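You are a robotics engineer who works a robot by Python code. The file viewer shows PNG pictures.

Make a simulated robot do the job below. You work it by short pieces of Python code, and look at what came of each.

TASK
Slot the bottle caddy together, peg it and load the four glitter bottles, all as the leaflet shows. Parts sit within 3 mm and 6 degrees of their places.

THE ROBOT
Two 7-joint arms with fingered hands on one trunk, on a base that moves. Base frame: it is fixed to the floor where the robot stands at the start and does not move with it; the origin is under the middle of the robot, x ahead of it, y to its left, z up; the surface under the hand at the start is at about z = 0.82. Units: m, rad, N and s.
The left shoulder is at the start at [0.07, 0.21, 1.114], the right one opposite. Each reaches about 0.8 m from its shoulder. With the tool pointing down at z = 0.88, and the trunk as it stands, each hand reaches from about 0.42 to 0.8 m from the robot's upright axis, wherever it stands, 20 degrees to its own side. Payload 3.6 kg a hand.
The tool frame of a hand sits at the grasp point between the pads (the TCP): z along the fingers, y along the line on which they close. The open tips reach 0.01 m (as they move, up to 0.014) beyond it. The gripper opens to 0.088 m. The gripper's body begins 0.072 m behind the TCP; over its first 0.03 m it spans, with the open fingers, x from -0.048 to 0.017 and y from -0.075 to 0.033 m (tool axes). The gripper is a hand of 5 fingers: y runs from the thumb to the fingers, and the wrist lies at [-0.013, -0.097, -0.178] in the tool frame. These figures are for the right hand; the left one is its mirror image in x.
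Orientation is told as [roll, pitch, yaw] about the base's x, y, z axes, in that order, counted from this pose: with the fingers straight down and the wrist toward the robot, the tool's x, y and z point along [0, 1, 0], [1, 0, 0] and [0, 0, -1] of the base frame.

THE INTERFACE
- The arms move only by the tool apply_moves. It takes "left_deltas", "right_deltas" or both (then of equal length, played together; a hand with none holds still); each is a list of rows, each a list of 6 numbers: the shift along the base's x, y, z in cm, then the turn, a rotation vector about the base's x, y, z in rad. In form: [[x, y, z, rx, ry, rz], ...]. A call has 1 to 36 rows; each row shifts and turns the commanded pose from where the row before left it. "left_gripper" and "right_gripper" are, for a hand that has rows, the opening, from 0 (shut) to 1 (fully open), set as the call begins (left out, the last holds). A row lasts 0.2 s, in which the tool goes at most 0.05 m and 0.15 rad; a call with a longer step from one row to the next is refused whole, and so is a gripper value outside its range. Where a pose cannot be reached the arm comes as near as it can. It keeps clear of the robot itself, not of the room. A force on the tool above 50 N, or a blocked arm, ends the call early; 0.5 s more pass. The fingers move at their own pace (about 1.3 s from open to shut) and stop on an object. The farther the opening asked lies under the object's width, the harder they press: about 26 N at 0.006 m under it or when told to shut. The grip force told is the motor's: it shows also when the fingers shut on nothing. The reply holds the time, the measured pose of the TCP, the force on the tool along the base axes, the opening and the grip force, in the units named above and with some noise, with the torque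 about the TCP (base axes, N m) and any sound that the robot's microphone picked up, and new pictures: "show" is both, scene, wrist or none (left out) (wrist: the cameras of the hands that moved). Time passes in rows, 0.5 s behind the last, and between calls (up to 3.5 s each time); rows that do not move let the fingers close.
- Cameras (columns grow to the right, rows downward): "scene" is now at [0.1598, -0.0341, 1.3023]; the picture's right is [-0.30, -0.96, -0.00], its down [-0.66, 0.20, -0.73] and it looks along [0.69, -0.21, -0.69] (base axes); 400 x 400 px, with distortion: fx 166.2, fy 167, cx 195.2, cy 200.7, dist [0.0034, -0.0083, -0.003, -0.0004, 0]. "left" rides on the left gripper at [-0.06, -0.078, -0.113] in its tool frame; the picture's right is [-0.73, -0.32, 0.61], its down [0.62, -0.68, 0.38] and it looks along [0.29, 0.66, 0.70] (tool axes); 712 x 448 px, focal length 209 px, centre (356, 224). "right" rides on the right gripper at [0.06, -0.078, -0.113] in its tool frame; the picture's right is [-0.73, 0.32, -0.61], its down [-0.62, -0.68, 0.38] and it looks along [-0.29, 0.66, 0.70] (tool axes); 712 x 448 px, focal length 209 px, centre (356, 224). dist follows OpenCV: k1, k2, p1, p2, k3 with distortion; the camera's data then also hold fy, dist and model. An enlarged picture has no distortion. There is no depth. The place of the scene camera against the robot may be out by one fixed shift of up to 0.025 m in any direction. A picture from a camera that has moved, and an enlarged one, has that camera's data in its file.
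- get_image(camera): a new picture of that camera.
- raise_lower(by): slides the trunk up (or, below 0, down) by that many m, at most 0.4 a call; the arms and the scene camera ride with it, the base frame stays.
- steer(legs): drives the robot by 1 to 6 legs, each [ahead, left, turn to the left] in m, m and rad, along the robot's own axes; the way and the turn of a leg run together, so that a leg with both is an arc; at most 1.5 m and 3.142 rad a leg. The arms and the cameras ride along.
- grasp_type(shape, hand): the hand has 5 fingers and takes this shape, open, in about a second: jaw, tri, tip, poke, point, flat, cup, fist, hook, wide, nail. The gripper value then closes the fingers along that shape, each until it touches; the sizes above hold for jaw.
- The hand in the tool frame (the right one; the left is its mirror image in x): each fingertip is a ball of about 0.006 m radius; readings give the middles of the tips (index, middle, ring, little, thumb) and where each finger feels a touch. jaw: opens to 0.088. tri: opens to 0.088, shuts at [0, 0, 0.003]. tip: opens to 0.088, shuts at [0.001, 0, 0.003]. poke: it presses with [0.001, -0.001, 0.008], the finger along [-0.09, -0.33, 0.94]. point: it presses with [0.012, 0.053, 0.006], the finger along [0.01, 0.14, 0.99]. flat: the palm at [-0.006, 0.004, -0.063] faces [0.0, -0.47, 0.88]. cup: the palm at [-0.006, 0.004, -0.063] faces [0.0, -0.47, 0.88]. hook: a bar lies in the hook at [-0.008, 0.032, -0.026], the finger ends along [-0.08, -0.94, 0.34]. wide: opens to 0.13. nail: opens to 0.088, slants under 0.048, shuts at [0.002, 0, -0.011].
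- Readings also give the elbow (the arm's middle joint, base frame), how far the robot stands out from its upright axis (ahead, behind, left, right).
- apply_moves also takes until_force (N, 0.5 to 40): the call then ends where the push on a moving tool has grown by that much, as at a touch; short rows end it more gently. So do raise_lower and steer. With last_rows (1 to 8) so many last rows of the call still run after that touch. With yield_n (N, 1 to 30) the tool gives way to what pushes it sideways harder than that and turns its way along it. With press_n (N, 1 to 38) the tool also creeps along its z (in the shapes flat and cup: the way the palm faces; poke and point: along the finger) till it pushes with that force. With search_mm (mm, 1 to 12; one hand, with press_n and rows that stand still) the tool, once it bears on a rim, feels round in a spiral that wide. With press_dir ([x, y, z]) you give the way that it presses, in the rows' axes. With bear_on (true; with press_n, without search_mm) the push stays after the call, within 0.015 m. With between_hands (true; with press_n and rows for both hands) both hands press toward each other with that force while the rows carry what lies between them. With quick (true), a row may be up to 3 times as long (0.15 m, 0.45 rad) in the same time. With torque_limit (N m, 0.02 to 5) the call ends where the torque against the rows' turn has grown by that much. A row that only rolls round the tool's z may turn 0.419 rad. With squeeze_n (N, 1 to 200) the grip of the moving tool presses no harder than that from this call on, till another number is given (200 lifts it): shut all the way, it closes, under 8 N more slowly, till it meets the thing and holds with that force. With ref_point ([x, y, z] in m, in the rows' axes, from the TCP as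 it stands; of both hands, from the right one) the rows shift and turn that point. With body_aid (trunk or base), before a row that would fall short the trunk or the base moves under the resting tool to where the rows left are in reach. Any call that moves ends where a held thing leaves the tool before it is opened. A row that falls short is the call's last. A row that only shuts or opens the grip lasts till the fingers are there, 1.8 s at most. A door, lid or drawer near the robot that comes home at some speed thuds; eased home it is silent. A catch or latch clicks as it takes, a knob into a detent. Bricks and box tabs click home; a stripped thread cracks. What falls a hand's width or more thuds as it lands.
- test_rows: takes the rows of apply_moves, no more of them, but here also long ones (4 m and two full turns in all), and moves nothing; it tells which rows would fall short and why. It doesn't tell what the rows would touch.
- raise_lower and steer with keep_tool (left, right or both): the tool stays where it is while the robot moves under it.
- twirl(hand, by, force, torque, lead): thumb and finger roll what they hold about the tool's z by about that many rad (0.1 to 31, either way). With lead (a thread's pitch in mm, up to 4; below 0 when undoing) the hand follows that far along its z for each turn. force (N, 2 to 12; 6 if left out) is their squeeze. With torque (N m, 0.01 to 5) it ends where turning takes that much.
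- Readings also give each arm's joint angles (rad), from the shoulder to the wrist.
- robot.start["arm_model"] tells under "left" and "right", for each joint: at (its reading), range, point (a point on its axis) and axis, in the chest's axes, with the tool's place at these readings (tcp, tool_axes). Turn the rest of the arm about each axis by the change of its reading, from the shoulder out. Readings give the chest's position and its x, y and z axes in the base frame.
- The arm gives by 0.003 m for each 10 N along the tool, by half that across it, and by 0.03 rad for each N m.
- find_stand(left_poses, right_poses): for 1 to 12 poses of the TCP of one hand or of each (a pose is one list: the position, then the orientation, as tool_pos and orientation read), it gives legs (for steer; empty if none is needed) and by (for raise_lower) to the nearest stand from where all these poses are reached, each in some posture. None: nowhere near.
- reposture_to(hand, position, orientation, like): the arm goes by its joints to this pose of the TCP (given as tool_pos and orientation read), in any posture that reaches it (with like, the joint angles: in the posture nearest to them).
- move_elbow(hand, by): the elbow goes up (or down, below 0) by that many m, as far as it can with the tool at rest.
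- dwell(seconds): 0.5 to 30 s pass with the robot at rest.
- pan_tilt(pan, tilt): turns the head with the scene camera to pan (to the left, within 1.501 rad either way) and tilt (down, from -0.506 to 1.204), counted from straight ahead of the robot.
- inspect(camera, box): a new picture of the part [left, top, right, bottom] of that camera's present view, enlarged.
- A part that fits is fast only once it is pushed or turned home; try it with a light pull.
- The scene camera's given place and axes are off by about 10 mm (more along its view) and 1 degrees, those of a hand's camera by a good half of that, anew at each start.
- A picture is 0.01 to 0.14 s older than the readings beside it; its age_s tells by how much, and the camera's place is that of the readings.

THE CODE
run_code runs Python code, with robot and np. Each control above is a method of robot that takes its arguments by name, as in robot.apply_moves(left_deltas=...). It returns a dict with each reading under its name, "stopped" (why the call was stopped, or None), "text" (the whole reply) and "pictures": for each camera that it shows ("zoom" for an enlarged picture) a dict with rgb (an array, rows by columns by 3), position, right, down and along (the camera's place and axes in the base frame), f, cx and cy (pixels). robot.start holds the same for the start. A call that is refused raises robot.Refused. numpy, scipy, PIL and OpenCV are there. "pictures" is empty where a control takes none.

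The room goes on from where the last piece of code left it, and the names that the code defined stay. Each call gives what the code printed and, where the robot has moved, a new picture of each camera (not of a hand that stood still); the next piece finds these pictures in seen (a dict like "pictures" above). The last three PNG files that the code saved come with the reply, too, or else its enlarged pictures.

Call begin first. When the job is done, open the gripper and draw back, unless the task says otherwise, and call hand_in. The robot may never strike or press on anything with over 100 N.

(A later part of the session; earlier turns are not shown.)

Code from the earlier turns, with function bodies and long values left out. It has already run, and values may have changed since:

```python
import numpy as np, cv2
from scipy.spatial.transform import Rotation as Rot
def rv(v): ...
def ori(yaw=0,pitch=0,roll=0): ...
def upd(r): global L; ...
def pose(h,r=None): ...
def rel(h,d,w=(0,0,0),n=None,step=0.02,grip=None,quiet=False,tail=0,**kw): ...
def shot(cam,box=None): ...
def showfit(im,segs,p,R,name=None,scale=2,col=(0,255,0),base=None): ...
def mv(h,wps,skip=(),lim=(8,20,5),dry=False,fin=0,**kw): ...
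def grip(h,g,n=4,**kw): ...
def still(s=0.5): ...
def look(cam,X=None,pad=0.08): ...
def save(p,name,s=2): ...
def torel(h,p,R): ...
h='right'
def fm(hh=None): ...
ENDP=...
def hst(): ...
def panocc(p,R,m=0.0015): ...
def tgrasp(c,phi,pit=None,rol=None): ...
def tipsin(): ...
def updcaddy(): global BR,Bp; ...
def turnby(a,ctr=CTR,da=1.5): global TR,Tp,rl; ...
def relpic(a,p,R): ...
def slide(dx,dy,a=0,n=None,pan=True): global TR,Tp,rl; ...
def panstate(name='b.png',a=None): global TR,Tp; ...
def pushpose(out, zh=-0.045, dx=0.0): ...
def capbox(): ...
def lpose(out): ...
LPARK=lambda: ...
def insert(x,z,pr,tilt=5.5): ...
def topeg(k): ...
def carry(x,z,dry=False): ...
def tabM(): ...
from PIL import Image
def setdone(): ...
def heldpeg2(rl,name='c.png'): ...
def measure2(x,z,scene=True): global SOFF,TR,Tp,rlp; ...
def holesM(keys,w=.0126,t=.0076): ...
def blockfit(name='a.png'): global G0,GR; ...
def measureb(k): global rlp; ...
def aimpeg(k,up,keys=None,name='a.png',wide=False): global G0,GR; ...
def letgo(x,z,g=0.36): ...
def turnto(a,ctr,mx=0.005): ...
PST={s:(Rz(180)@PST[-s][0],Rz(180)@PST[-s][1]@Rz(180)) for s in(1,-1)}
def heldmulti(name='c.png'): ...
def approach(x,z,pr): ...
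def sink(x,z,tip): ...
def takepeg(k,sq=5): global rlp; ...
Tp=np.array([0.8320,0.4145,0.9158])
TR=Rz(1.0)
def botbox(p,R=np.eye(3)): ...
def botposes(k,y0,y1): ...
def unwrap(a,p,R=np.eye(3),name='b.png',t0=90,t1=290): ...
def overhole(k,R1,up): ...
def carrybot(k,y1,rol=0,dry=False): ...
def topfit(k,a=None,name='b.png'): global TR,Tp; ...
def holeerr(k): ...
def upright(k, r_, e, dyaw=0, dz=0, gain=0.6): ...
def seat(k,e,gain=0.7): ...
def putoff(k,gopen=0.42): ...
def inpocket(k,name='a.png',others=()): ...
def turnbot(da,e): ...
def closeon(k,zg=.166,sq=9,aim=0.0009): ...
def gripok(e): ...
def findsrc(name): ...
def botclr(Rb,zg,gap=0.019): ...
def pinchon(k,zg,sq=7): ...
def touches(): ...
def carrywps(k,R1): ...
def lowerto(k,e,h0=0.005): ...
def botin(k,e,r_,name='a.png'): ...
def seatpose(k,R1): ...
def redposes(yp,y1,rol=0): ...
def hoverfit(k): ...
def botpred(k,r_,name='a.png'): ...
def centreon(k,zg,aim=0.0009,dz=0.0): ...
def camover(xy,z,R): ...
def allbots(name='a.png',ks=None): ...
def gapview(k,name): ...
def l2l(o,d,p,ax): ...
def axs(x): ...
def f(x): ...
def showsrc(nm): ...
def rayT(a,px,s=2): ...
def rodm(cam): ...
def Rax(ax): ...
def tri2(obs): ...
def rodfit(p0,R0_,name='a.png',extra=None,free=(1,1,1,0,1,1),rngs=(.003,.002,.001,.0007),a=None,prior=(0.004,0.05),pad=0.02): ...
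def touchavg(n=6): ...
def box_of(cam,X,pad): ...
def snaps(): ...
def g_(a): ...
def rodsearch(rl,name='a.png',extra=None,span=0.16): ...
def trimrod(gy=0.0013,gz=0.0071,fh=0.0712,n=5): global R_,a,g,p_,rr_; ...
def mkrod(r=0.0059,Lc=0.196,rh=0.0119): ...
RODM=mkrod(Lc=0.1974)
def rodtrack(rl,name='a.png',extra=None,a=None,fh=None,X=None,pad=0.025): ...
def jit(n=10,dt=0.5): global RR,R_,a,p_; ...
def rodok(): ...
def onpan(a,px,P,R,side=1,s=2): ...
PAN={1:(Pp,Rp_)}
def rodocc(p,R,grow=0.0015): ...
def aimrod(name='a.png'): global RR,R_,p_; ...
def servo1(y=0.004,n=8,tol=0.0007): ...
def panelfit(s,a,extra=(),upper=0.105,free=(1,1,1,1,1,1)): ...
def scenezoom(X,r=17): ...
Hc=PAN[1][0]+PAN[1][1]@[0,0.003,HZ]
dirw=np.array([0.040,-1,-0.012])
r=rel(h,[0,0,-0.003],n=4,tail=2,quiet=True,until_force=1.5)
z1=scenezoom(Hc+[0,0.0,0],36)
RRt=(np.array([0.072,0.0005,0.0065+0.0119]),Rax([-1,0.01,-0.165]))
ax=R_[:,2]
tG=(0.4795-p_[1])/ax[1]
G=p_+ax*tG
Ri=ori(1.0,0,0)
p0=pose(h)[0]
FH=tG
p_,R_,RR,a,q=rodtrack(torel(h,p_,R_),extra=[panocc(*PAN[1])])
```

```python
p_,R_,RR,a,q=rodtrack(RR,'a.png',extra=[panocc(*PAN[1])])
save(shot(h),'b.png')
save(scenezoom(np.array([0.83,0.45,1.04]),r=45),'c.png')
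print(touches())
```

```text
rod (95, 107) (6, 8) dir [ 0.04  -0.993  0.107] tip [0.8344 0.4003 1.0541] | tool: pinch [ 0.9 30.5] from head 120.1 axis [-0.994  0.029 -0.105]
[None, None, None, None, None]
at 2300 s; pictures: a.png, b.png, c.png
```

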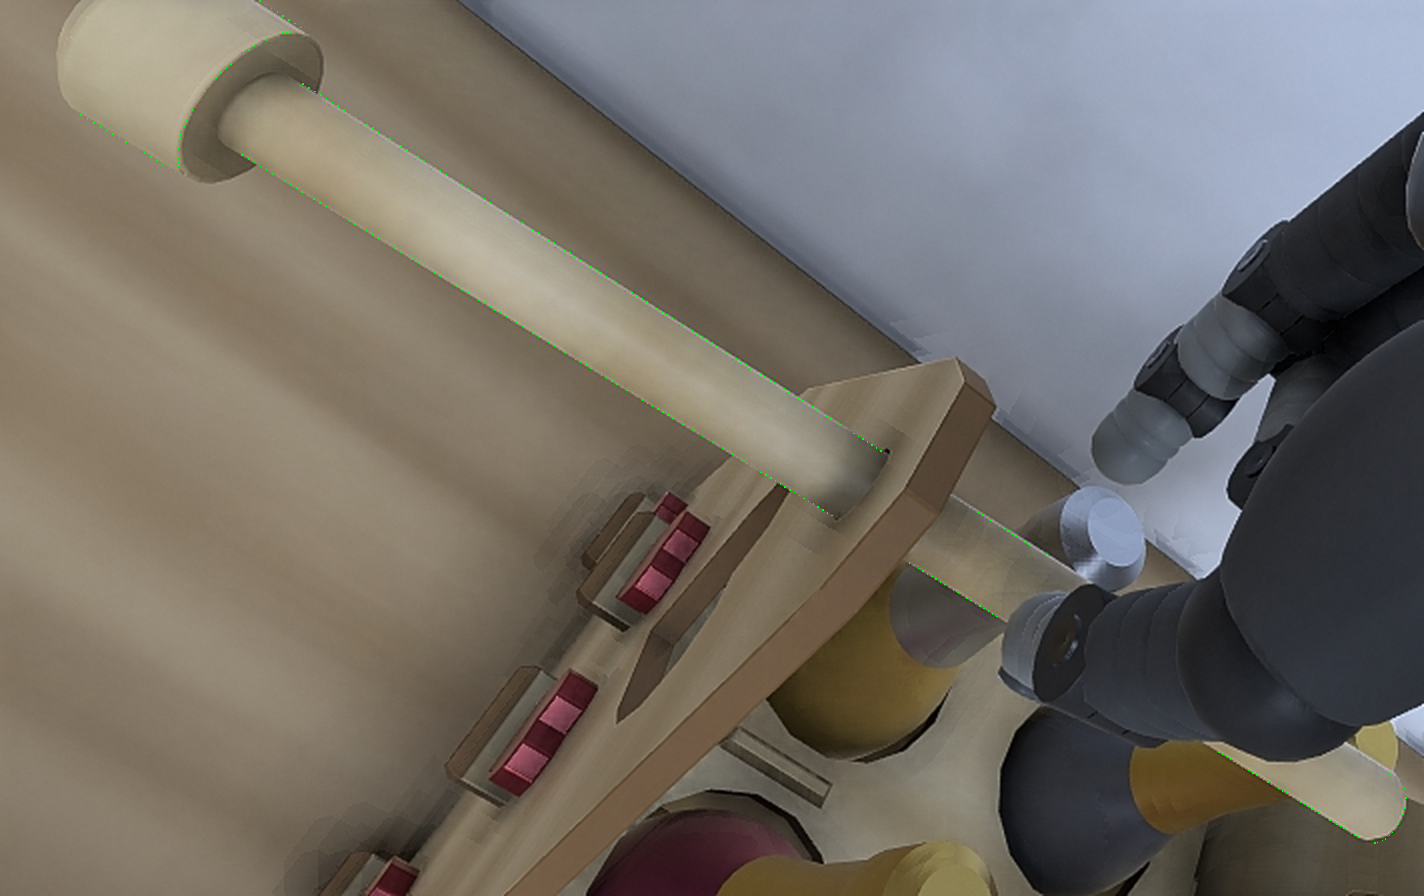

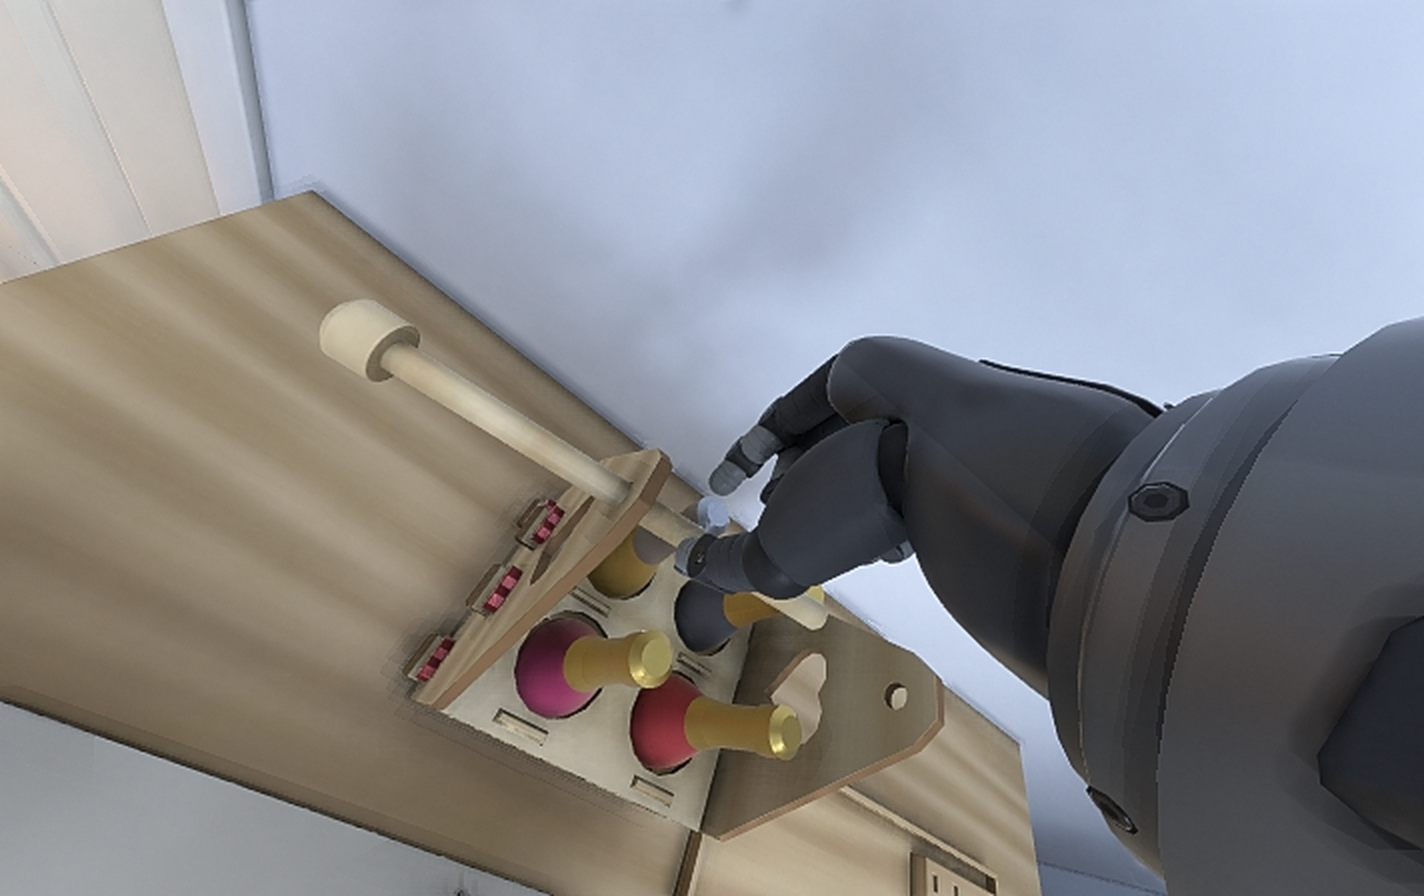

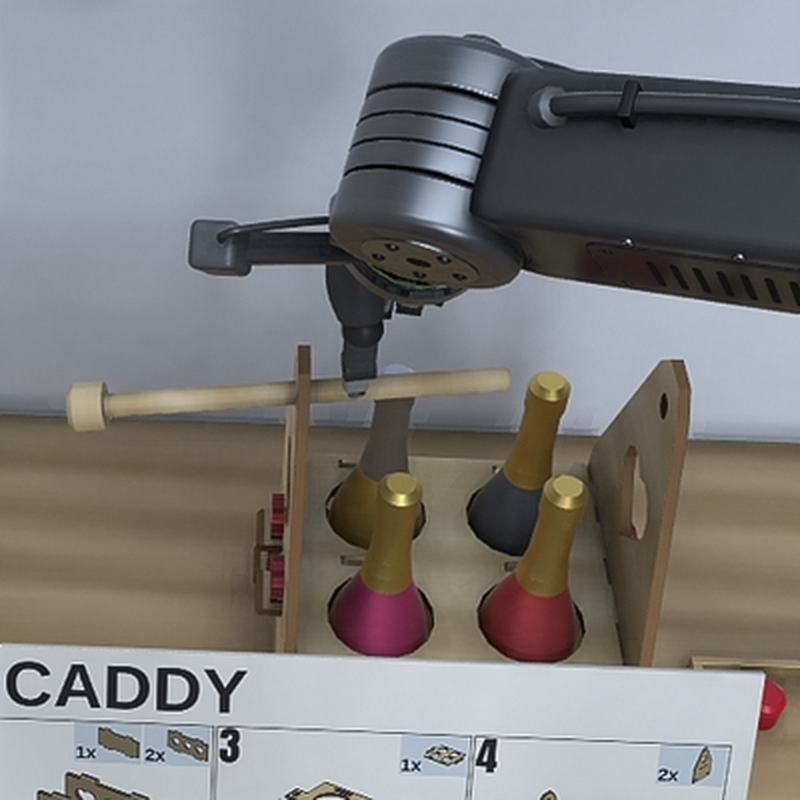

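```python
print((np.array(L[h+'_fingertips'])*1000).round(1))
r=rel(h,[0,0,-0.013],n=5,tail=2,until_force=1.5)
RR=torel(h,p_,R_); p_,R_,RR,a,q=rodtrack(RR,'a.png',extra=[panocc(*PAN[1])]); print(touches(),fm())
```

```text
[[  1.1  17.3   3.7]
 [ -7.7  -2.8 -38.5]
 [-21.   -6.2 -46.9]
 [-31.2  -7.7 -51.3]
 [ -0.5 -18.3   2.8]]
t=2302.2 stop=None baseT=(0.155,0.495,20.5) chest_z=1.3867
 right: p=[0.8295 0.4796 1.0637] ypr=[ 0.8 -0.2 -0.1] F=[ 0.7 -0.7  0.6] M=[-0.02 -0.02  0.03] gap=0.0194 gf=0.0 el=[0.58  0.227 1.325] q=[ 1.31  0.76 -1.64  1.48  0.74 -1.07  1.34]
  | left_mean force: [0.01, 0.02, 0.04]
  | right_mean force: [-0.01, 0.28, 0.07]
  | stops so far: 1
  rod (82, 101) (6, 8) dir [ 0.045 -0.994  0.102] tip [0.8357 0.4005 1.0544] | tool: pinch [ 1.7 16.6] from head 119.2 axis [-0.994  0.034 -0.101]
[None, None, None, None, None] [-0.1233  0.2516  0.07  ]
at 2302 s; pictures: scene, right, a.png
```

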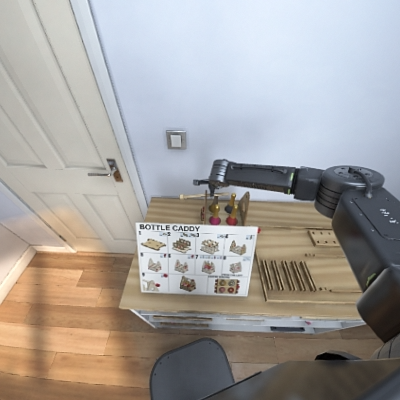

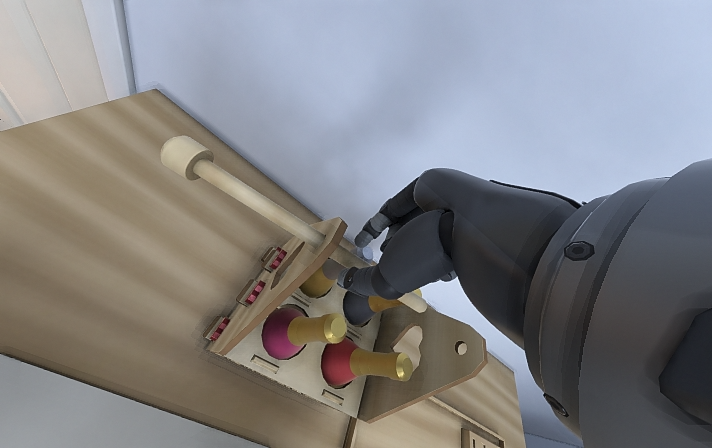

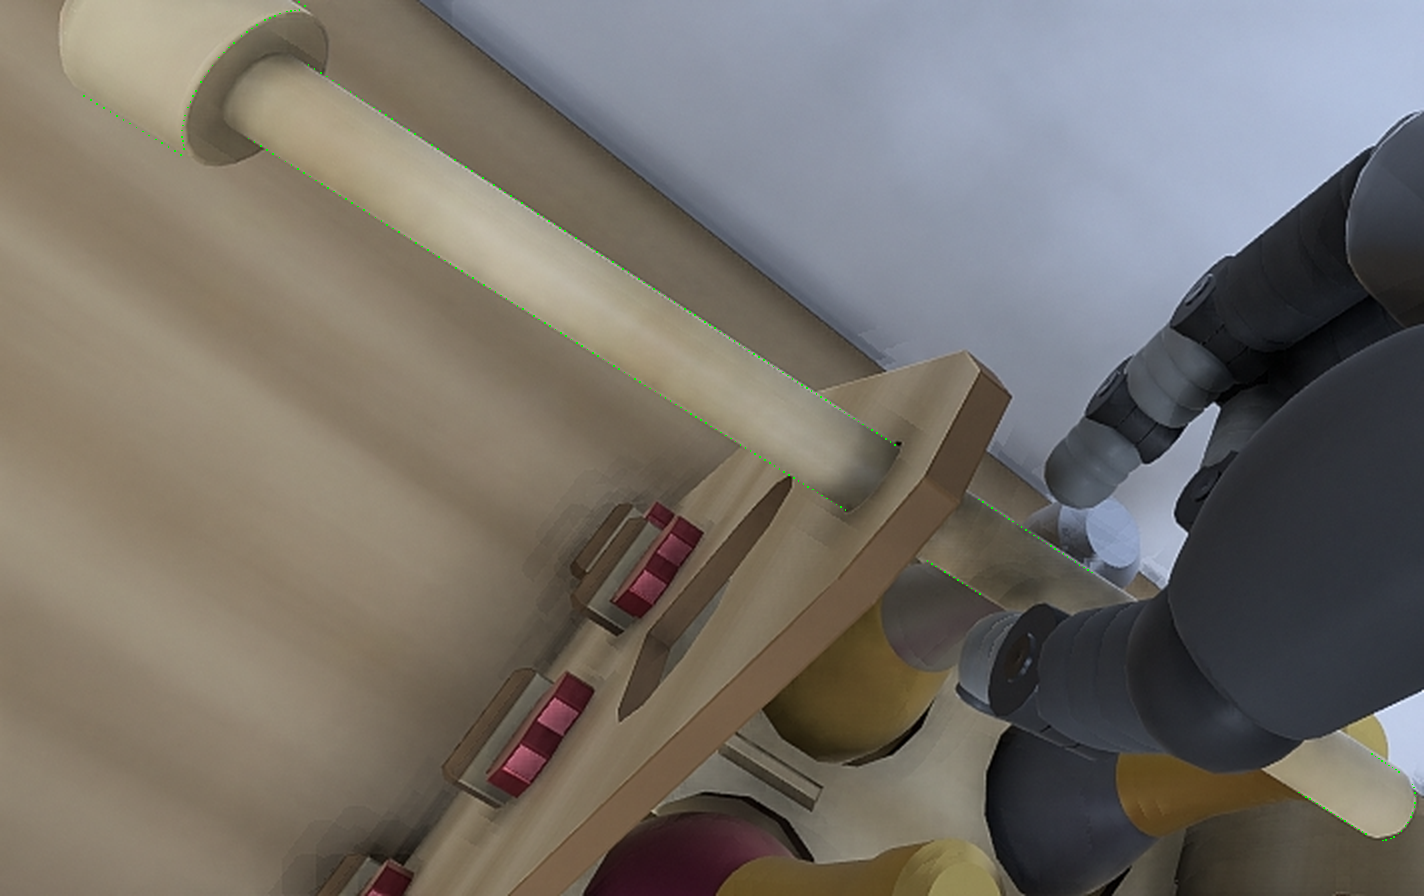

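```python
r=rel(h,[0.0012,-0.002,-0.0100],n=5,tail=3,until_force=1.5)
RR=torel(h,p_,R_); p_,R_,RR,a,q=rodtrack(RR,'a.png',extra=[panocc(*PAN[1])]); print(touches(),fm())
p_,R_,RR,a,q=rodtrack(RR,'a.png',extra=[panocc(*PAN[1])])
```

```text
t=2304.0 stop=None baseT=(0.155,0.495,20.5) chest_z=1.3867
 right: p=[0.8309 0.4777 1.0537] ypr=[ 0.8 -0.2 -0.1] F=[-0.2  0.5 -0.6] M=[-0.01 -0.04 -0.03] gap=0.0194 gf=0.0 el=[0.574 0.228 1.316] q=[ 1.3   0.75 -1.64  1.46  0.73 -1.05  1.34]
  | left_mean force: [-0.17, 0.05, -0.23]
  | right_mean force: [-0.05, -0.05, 0.11]
  | stops so far: 1
  rod (86, 102) (6, 8) dir [ 0.044 -0.993  0.109] tip [0.835  0.4005 1.0564] | tool: pinch [0.5 6.9] from head 121.4 axis [-0.994  0.031 -0.108]
[None, None, None, None, None] [-0.0253 -0.066   0.11  ]
  rod (81, 102) (4, 8) dir [ 0.044 -0.993  0.109] tip [0.835  0.4005 1.0563] | tool: pinch [0.5 6.9] from head 121.4 axis [-0.994  0.031 -0.108]
at 2304 s; pictures: scene, right, a.png
```

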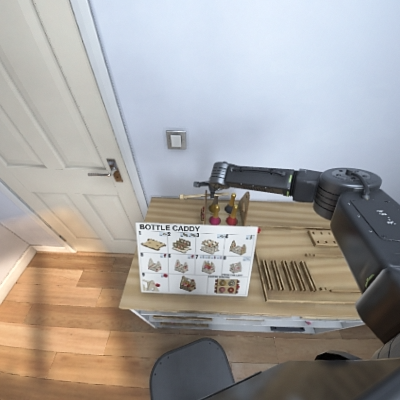

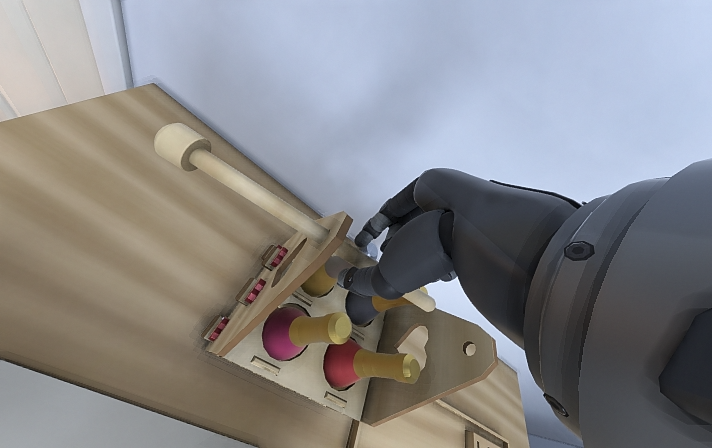

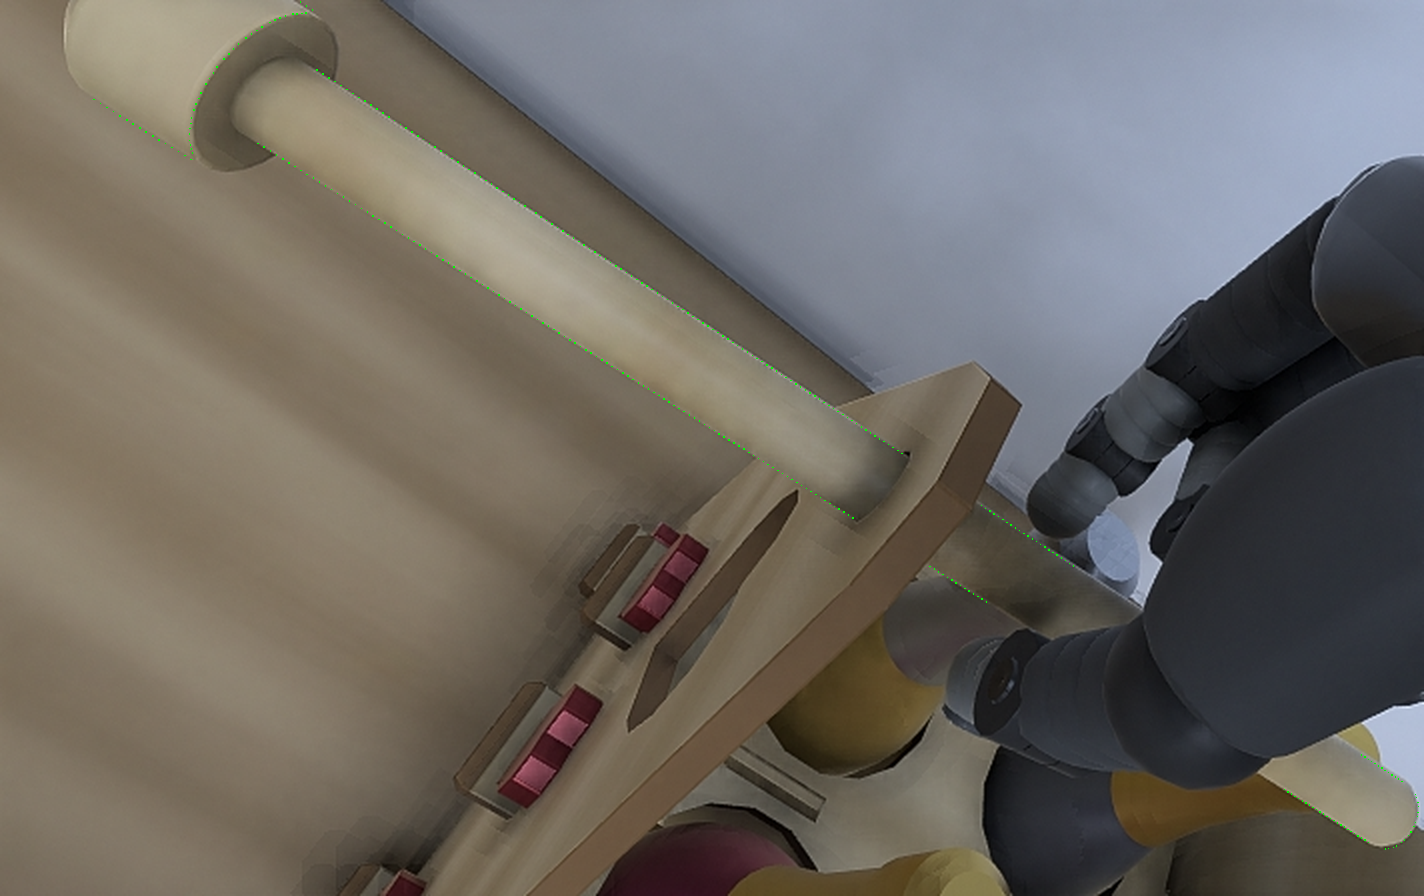

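```python
r=rel(h,[0,0,-0.0006],n=1,tail=2,quiet=True)
r=grip(h,0.0,n=8,squeeze_n=3)
touchavg(4)
RR=torel(h,p_,R_); p_,R_,RR,a,q=rodtrack(RR,'a.png',extra=[panocc(*PAN[1])])
```

```text
t=2307.1 stop=None baseT=(0.155,0.495,20.5) chest_z=1.3867
 right: p=[0.8309 0.4767 1.0536] ypr=[ 0.8 -0.2 -0.1] F=[-0.   0.5 -0.2] M=[ 0.01  0.05 -0.01] gap=0.0055 gf=2.9 el=[0.579 0.228 1.316] q=[ 1.29  0.75 -1.65  1.45  0.73 -1.05  1.35]
  | left_mean force: [0.06, -0.14, 0.21]
  | right_mean force: [-0.04, 0.24, -0.05]
  | right_touch: [[0.0008, 0.0046, 0.0024], -, -, -, [0.0011, -0.0074, 0.0021]]
  | stops so far: 1
  finger 0 touch [0.7 4.9 1.9] tip [0.8 8.8 3.5]
  finger 1 touch [nan nan nan] tip [ -6.8  -2.7 -44.1]
  finger 4 touch [ 1.3 -7.   1.8] tip [  0.2 -10.7   1.8]
  F [-0.3   0.14  0.07] gap 0.0055 gf 2.9
  rod (84, 96) (6, 8) dir [ 0.043 -0.991  0.13 ] tip [0.8356 0.3997 1.0572] | tool: pinch [0.6 5.2] from head 121.7 axis [-0.991  0.032 -0.128]
at 2309 s; pictures: scene, right, a.png
```

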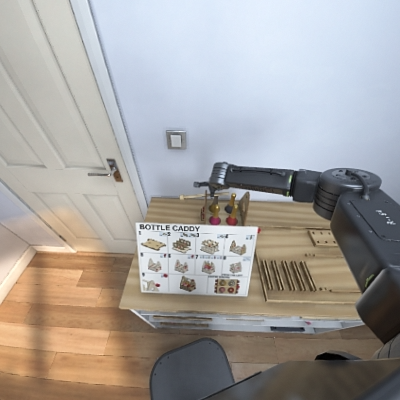

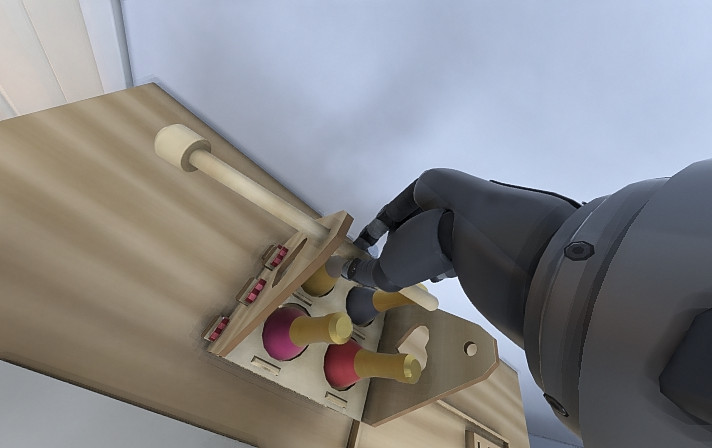

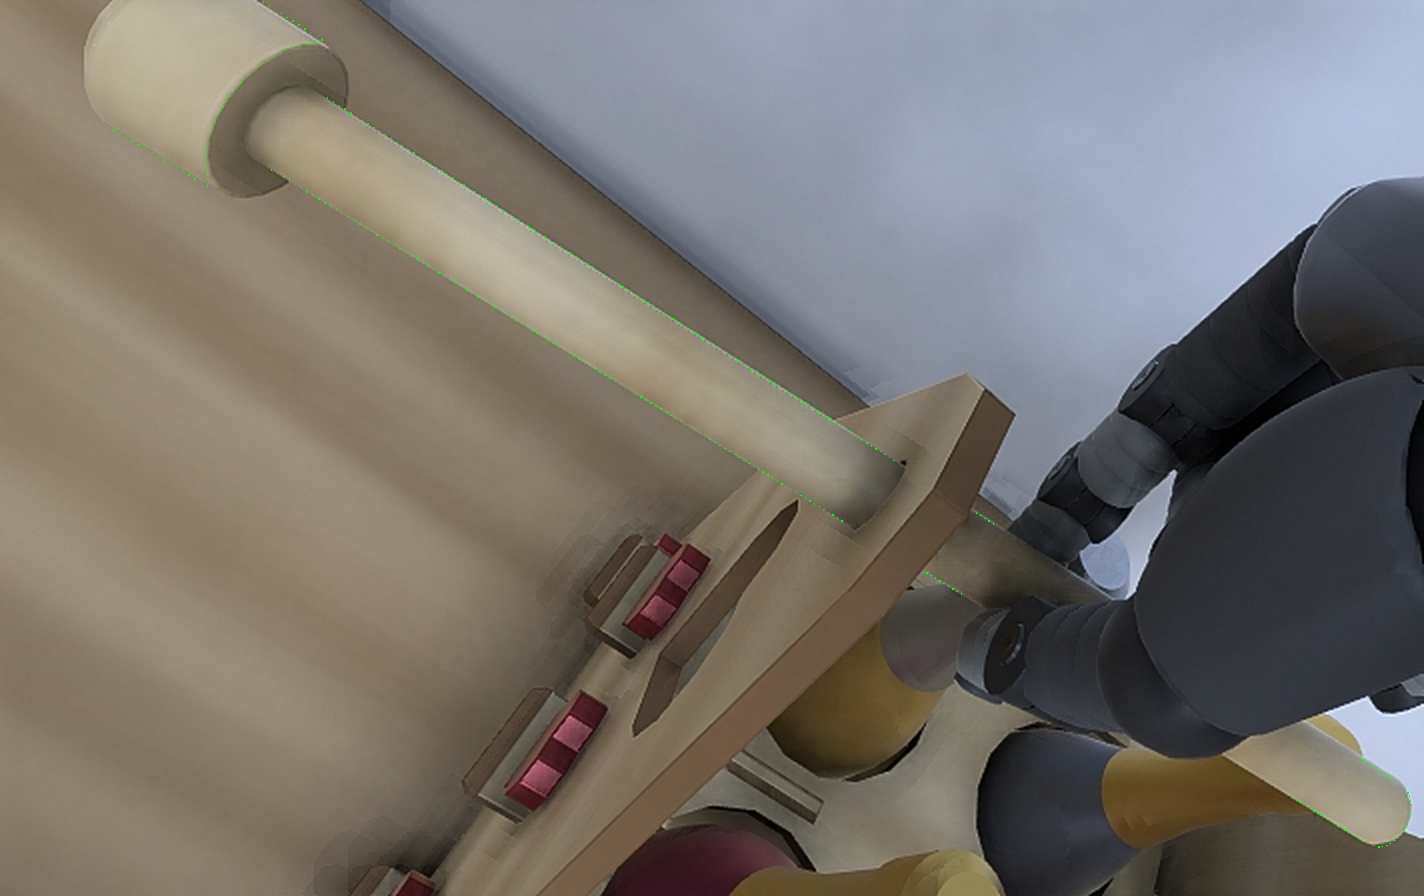

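```python
r=grip(h,0.22,n=4,quiet=True)
r=rel(h,[-0.0004,0,0.0014],n=2,tail=3)
RR=torel(h,p_,R_); p_,R_,RR,a,q=rodtrack(RR,None,extra=[panocc(*PAN[1])])
r=grip(h,0.0,n=8,squeeze_n=3,quiet=True)
touchavg(4)
RR=torel(h,p_,R_); p_,R_,RR,a,q=rodtrack(RR,'a.png',extra=[panocc(*PAN[1])])
```

```text
t=2312.0 stop=None baseT=(0.155,0.495,20.5) chest_z=1.3867
 right: p=[0.8307 0.4773 1.0549] ypr=[ 0.8 -0.2  0.1] F=[-0.6 -0.1 -0.2] M=[-0.03  0.01 -0.01] gap=0.0198 gf=0.0 el=[0.576 0.229 1.322] q=[ 1.3   0.75 -1.64  1.46  0.73 -1.05  1.34]
  | left_mean force: [-0.2, 0.31, 0.07]
  | right_mean force: [-0.01, -0.13, 0.07]
  | stops so far: 1
  rod (85, 101) (6, 8) dir [ 0.039 -0.991  0.126] tip [0.8346 0.4012 1.0568] | tool: pinch [0.6 7. ] from head 122.2 axis [-0.992  0.028 -0.126]
  finger 0 touch [1.4 4.9 3. ] tip [1.4 8.6 3.6]
  finger 1 touch [nan nan nan] tip [ -6.3  -2.7 -44.3]
  finger 4 touch [ 0.2 -6.9  3.4] tip [ -0.1 -11.5   3.3]
  F [0.24 0.07 0.01] gap 0.006 gf 3.4
  rod (85, 97) (6, 8) dir [ 0.031 -0.991  0.131] tip [0.8337 0.4013 1.0572] | tool: pinch [0.3 6.8] from head 122.3 axis [-0.991  0.02  -0.13 ]
at 2316 s; pictures: scene, a.png
```

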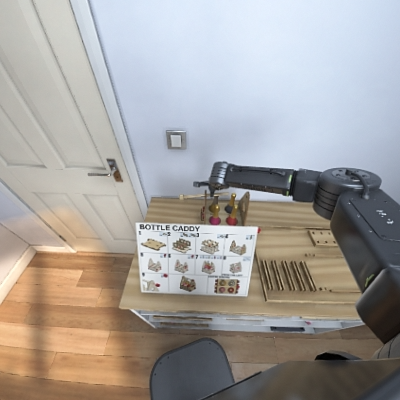

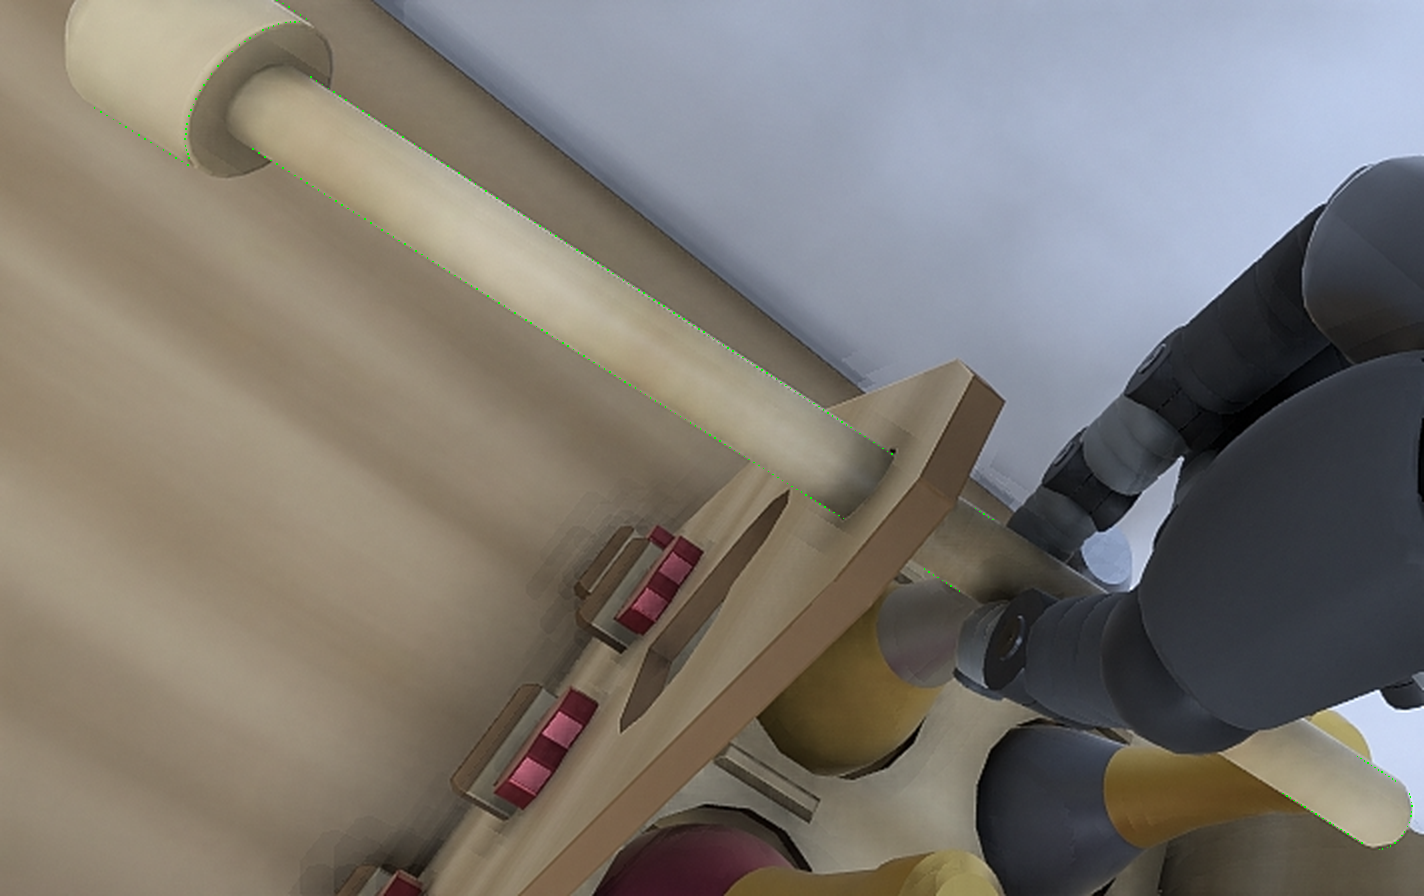

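```python
r=grip(h,0.0,n=3,squeeze_n=7,quiet=True)
touchavg(2)
r=rel(h,[0.0002,-0.006,-0.0022],n=6,tail=1,until_force=2.0)
if not r['stopped']: r=rel(h,[0.0002,-0.014,-0.0012],n=7,tail=3,until_force=2.0)
print(touches(),fm())
R1=rv([0,0.0,0])
# predicted: rod nearly level, through pinch
pp,RRh=pose(h); pin=pp+RRh@[0,0.0004,0.0066]; d=pin-np.array([0.8302,0.503,1.0452]); d/=np.linalg.norm(d)
Rn=Rot.align_vectors([d],[R_[:,2]])[0].as_matrix()@R_; FH=0.1223
RR=torel(h,pin-d*FH,Rn); p_,R_,RR,a,q=rodtrack(RR,'a.png',extra=[panocc(*PAN[1])])
```

```text
finger 0 touch [1.1 5.4 2.7] tip [0.9 8.6 2.4]
  finger 1 touch [nan nan nan] tip [ -6.9  -2.4 -49.1]
  finger 4 touch [ 0.  -7.3  1.8] tip [  0.5 -10.9   2.7]
  F [-0.2   0.13 -0.3 ] gap 0.0077 gf 6.4
t=2320.2 stop=None baseT=(0.155,0.495,20.5) chest_z=1.3867
 right: p=[0.8309 0.4717 1.0516] ypr=[ 0.8 -0.2  0.1] F=[-0.5 -0.1 -0.8] M=[ 0.   -0.01 -0.02] gap=0.0077 gf=7.0 el=[0.574 0.222 1.32 ] q=[ 1.29  0.77 -1.64  1.46  0.73 -1.04  1.34]
  | right_touch: [[0.002, 0.0058, 0.0015], -, -, -, [0.0011, -0.0059, 0.0015]]
  | stops so far: 1
t=2322.5 stop=None baseT=(0.155,0.495,20.5) chest_z=1.3867
 right: p=[0.8311 0.4574 1.0525] ypr=[ 0.8 -0.2  0.1] F=[-0.2  0.   1.2] M=[-0.01 -0.01  0.  ] gap=0.0071 gf=7.2 el=[0.57  0.214 1.316] q=[ 1.28  0.8  -1.64  1.48  0.73 -1.02  1.33]
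  | left_mean force: [-0.07, -0.49, 0.16]
  | right_mean force: [-0.39, 0.26, 0.19]
  | right_touch: [[0.0014, 0.0044, 0.0019], -, -, -, [-0.0001, -0.0065, 0.0021]]
  | stops so far: 1
[[0.0014, 0.0044, 0.0019], None, None, None, [-0.0001, -0.0065, 0.0021]] [-0.4621  0.0784  0.19  ]
  rod (81, 100) (6, 8) dir [ 0.044 -0.999  0.024] tip [0.8353 0.3825 1.0469] | tool: pinch [0.5 5.6] from head 123.4 axis [-0.999  0.031 -0.023]
at 2323 s; pictures: scene, right, a.png
```

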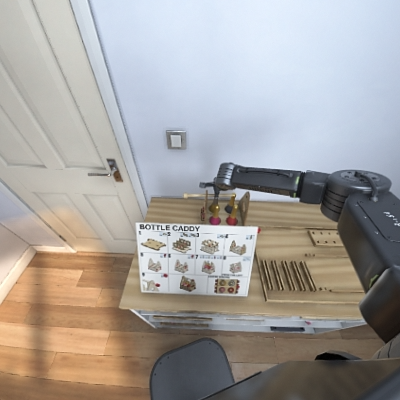

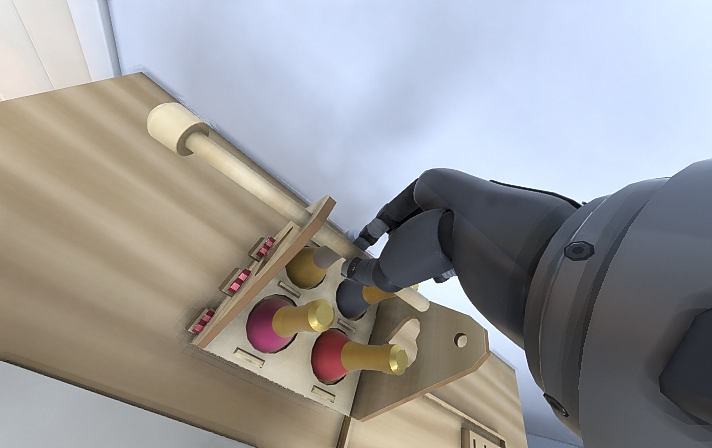

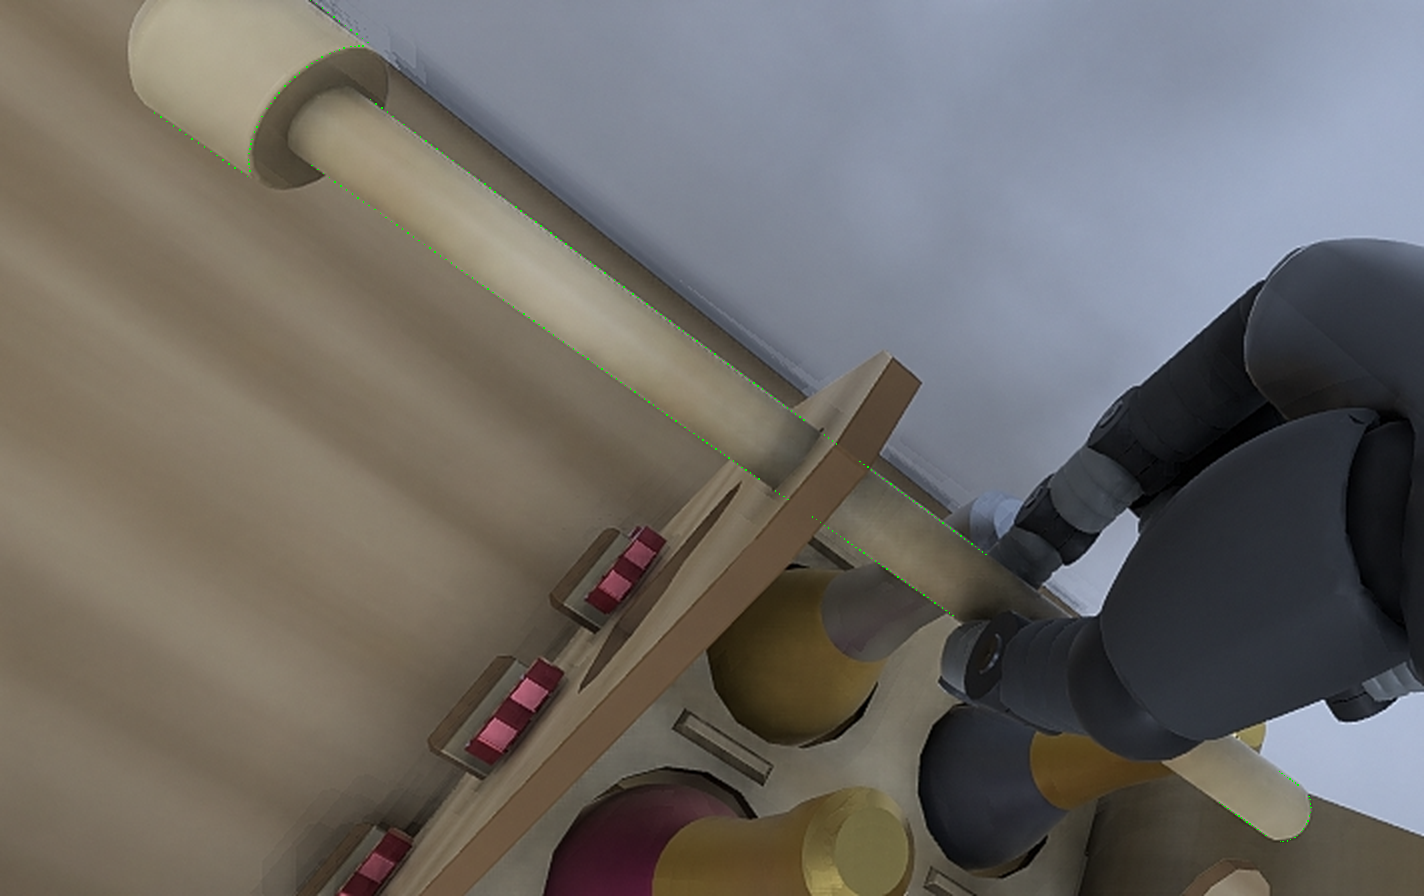

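```python
for k in range(2):
    r=rel(h,[0.0001,-0.020,-0.0005],n=8,tail=2,until_force=2.0); print(touches())
    if r['stopped']: break
FH=0.1234
p_,R_,RR,a,q=rodtrack(RR,'a.png',extra=[panocc(*PAN[1])])
P0,R0p=PAN[-1]
a2=look(h,np.array([P0+R0p@[x_,0,z_] for x_,z_ in((-.06,.13),(.06,.13),(-.02,.25),(.02,.25))]+[p_+R_[:,2]*0.17]),pad=0.004)
showfit(a2,RODM,p_,R_,'b.png',base=showfit(a2,ENDP,P0,R0p,'b.png'))
save(scenezoom(np.array([0.83,0.335,1.045]),r=17),'c.png')
```

```text
t=2324.7 stop=None baseT=(0.155,0.495,20.5) chest_z=1.3867
 right: p=[0.8321 0.4368 1.0504] ypr=[ 0.8 -0.2  0.1] F=[0.2 0.1 0.8] M=[-0.02 -0.01 -0.01] gap=0.0071 gf=7.1 el=[0.564 0.197 1.318] q=[ 1.27  0.86 -1.63  1.5   0.73 -1.    1.31]
  | left_mean force: [-0.25, -0.05, -0.18]
  | right_mean force: [-0.12, 0.25, 0.08]
  | right_touch: [[0.0005, 0.0046, 0.0016], -, -, -, [0.0005, -0.0056, 0.0024]]
  | stops so far: 1
[[0.0005, 0.0046, 0.0016], None, None, None, [0.0005, -0.0056, 0.0024]]
t=2326.9 stop=None baseT=(0.155,0.495,20.5) chest_z=1.3867
 right: p=[0.831  0.4171 1.0495] ypr=[ 0.8 -0.2  0.1] F=[ 0.3 -0.3  0.2] M=[ 0.   -0.01  0.01] gap=0.0071 gf=7.1 el=[0.555 0.185 1.32 ] q=[ 1.26  0.9  -1.63  1.52  0.73 -0.98  1.29]
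  | left_mean force: [-0.2, -0.25, 0.13]
  | right_mean force: [-0.67, -0.41, 0.42]
  | right_touch: [[0.0002, 0.0044, 0.0017], -, -, -, [0.0006, -0.0059, 0.0026]]
  | stops so far: 1
[[0.0002, 0.0044, 0.0017], None, None, None, [0.0006, -0.0059, 0.0026]]
  rod (82, 98) (8, 8) dir [ 0.032 -0.999 -0.031] tip [0.8339 0.343  1.0407] | tool: pinch [0.5 5.4] from head 123.7 axis [-0.999  0.019  0.031]
at 2327 s; pictures: scene, right, a.png, b.png, c.png
```

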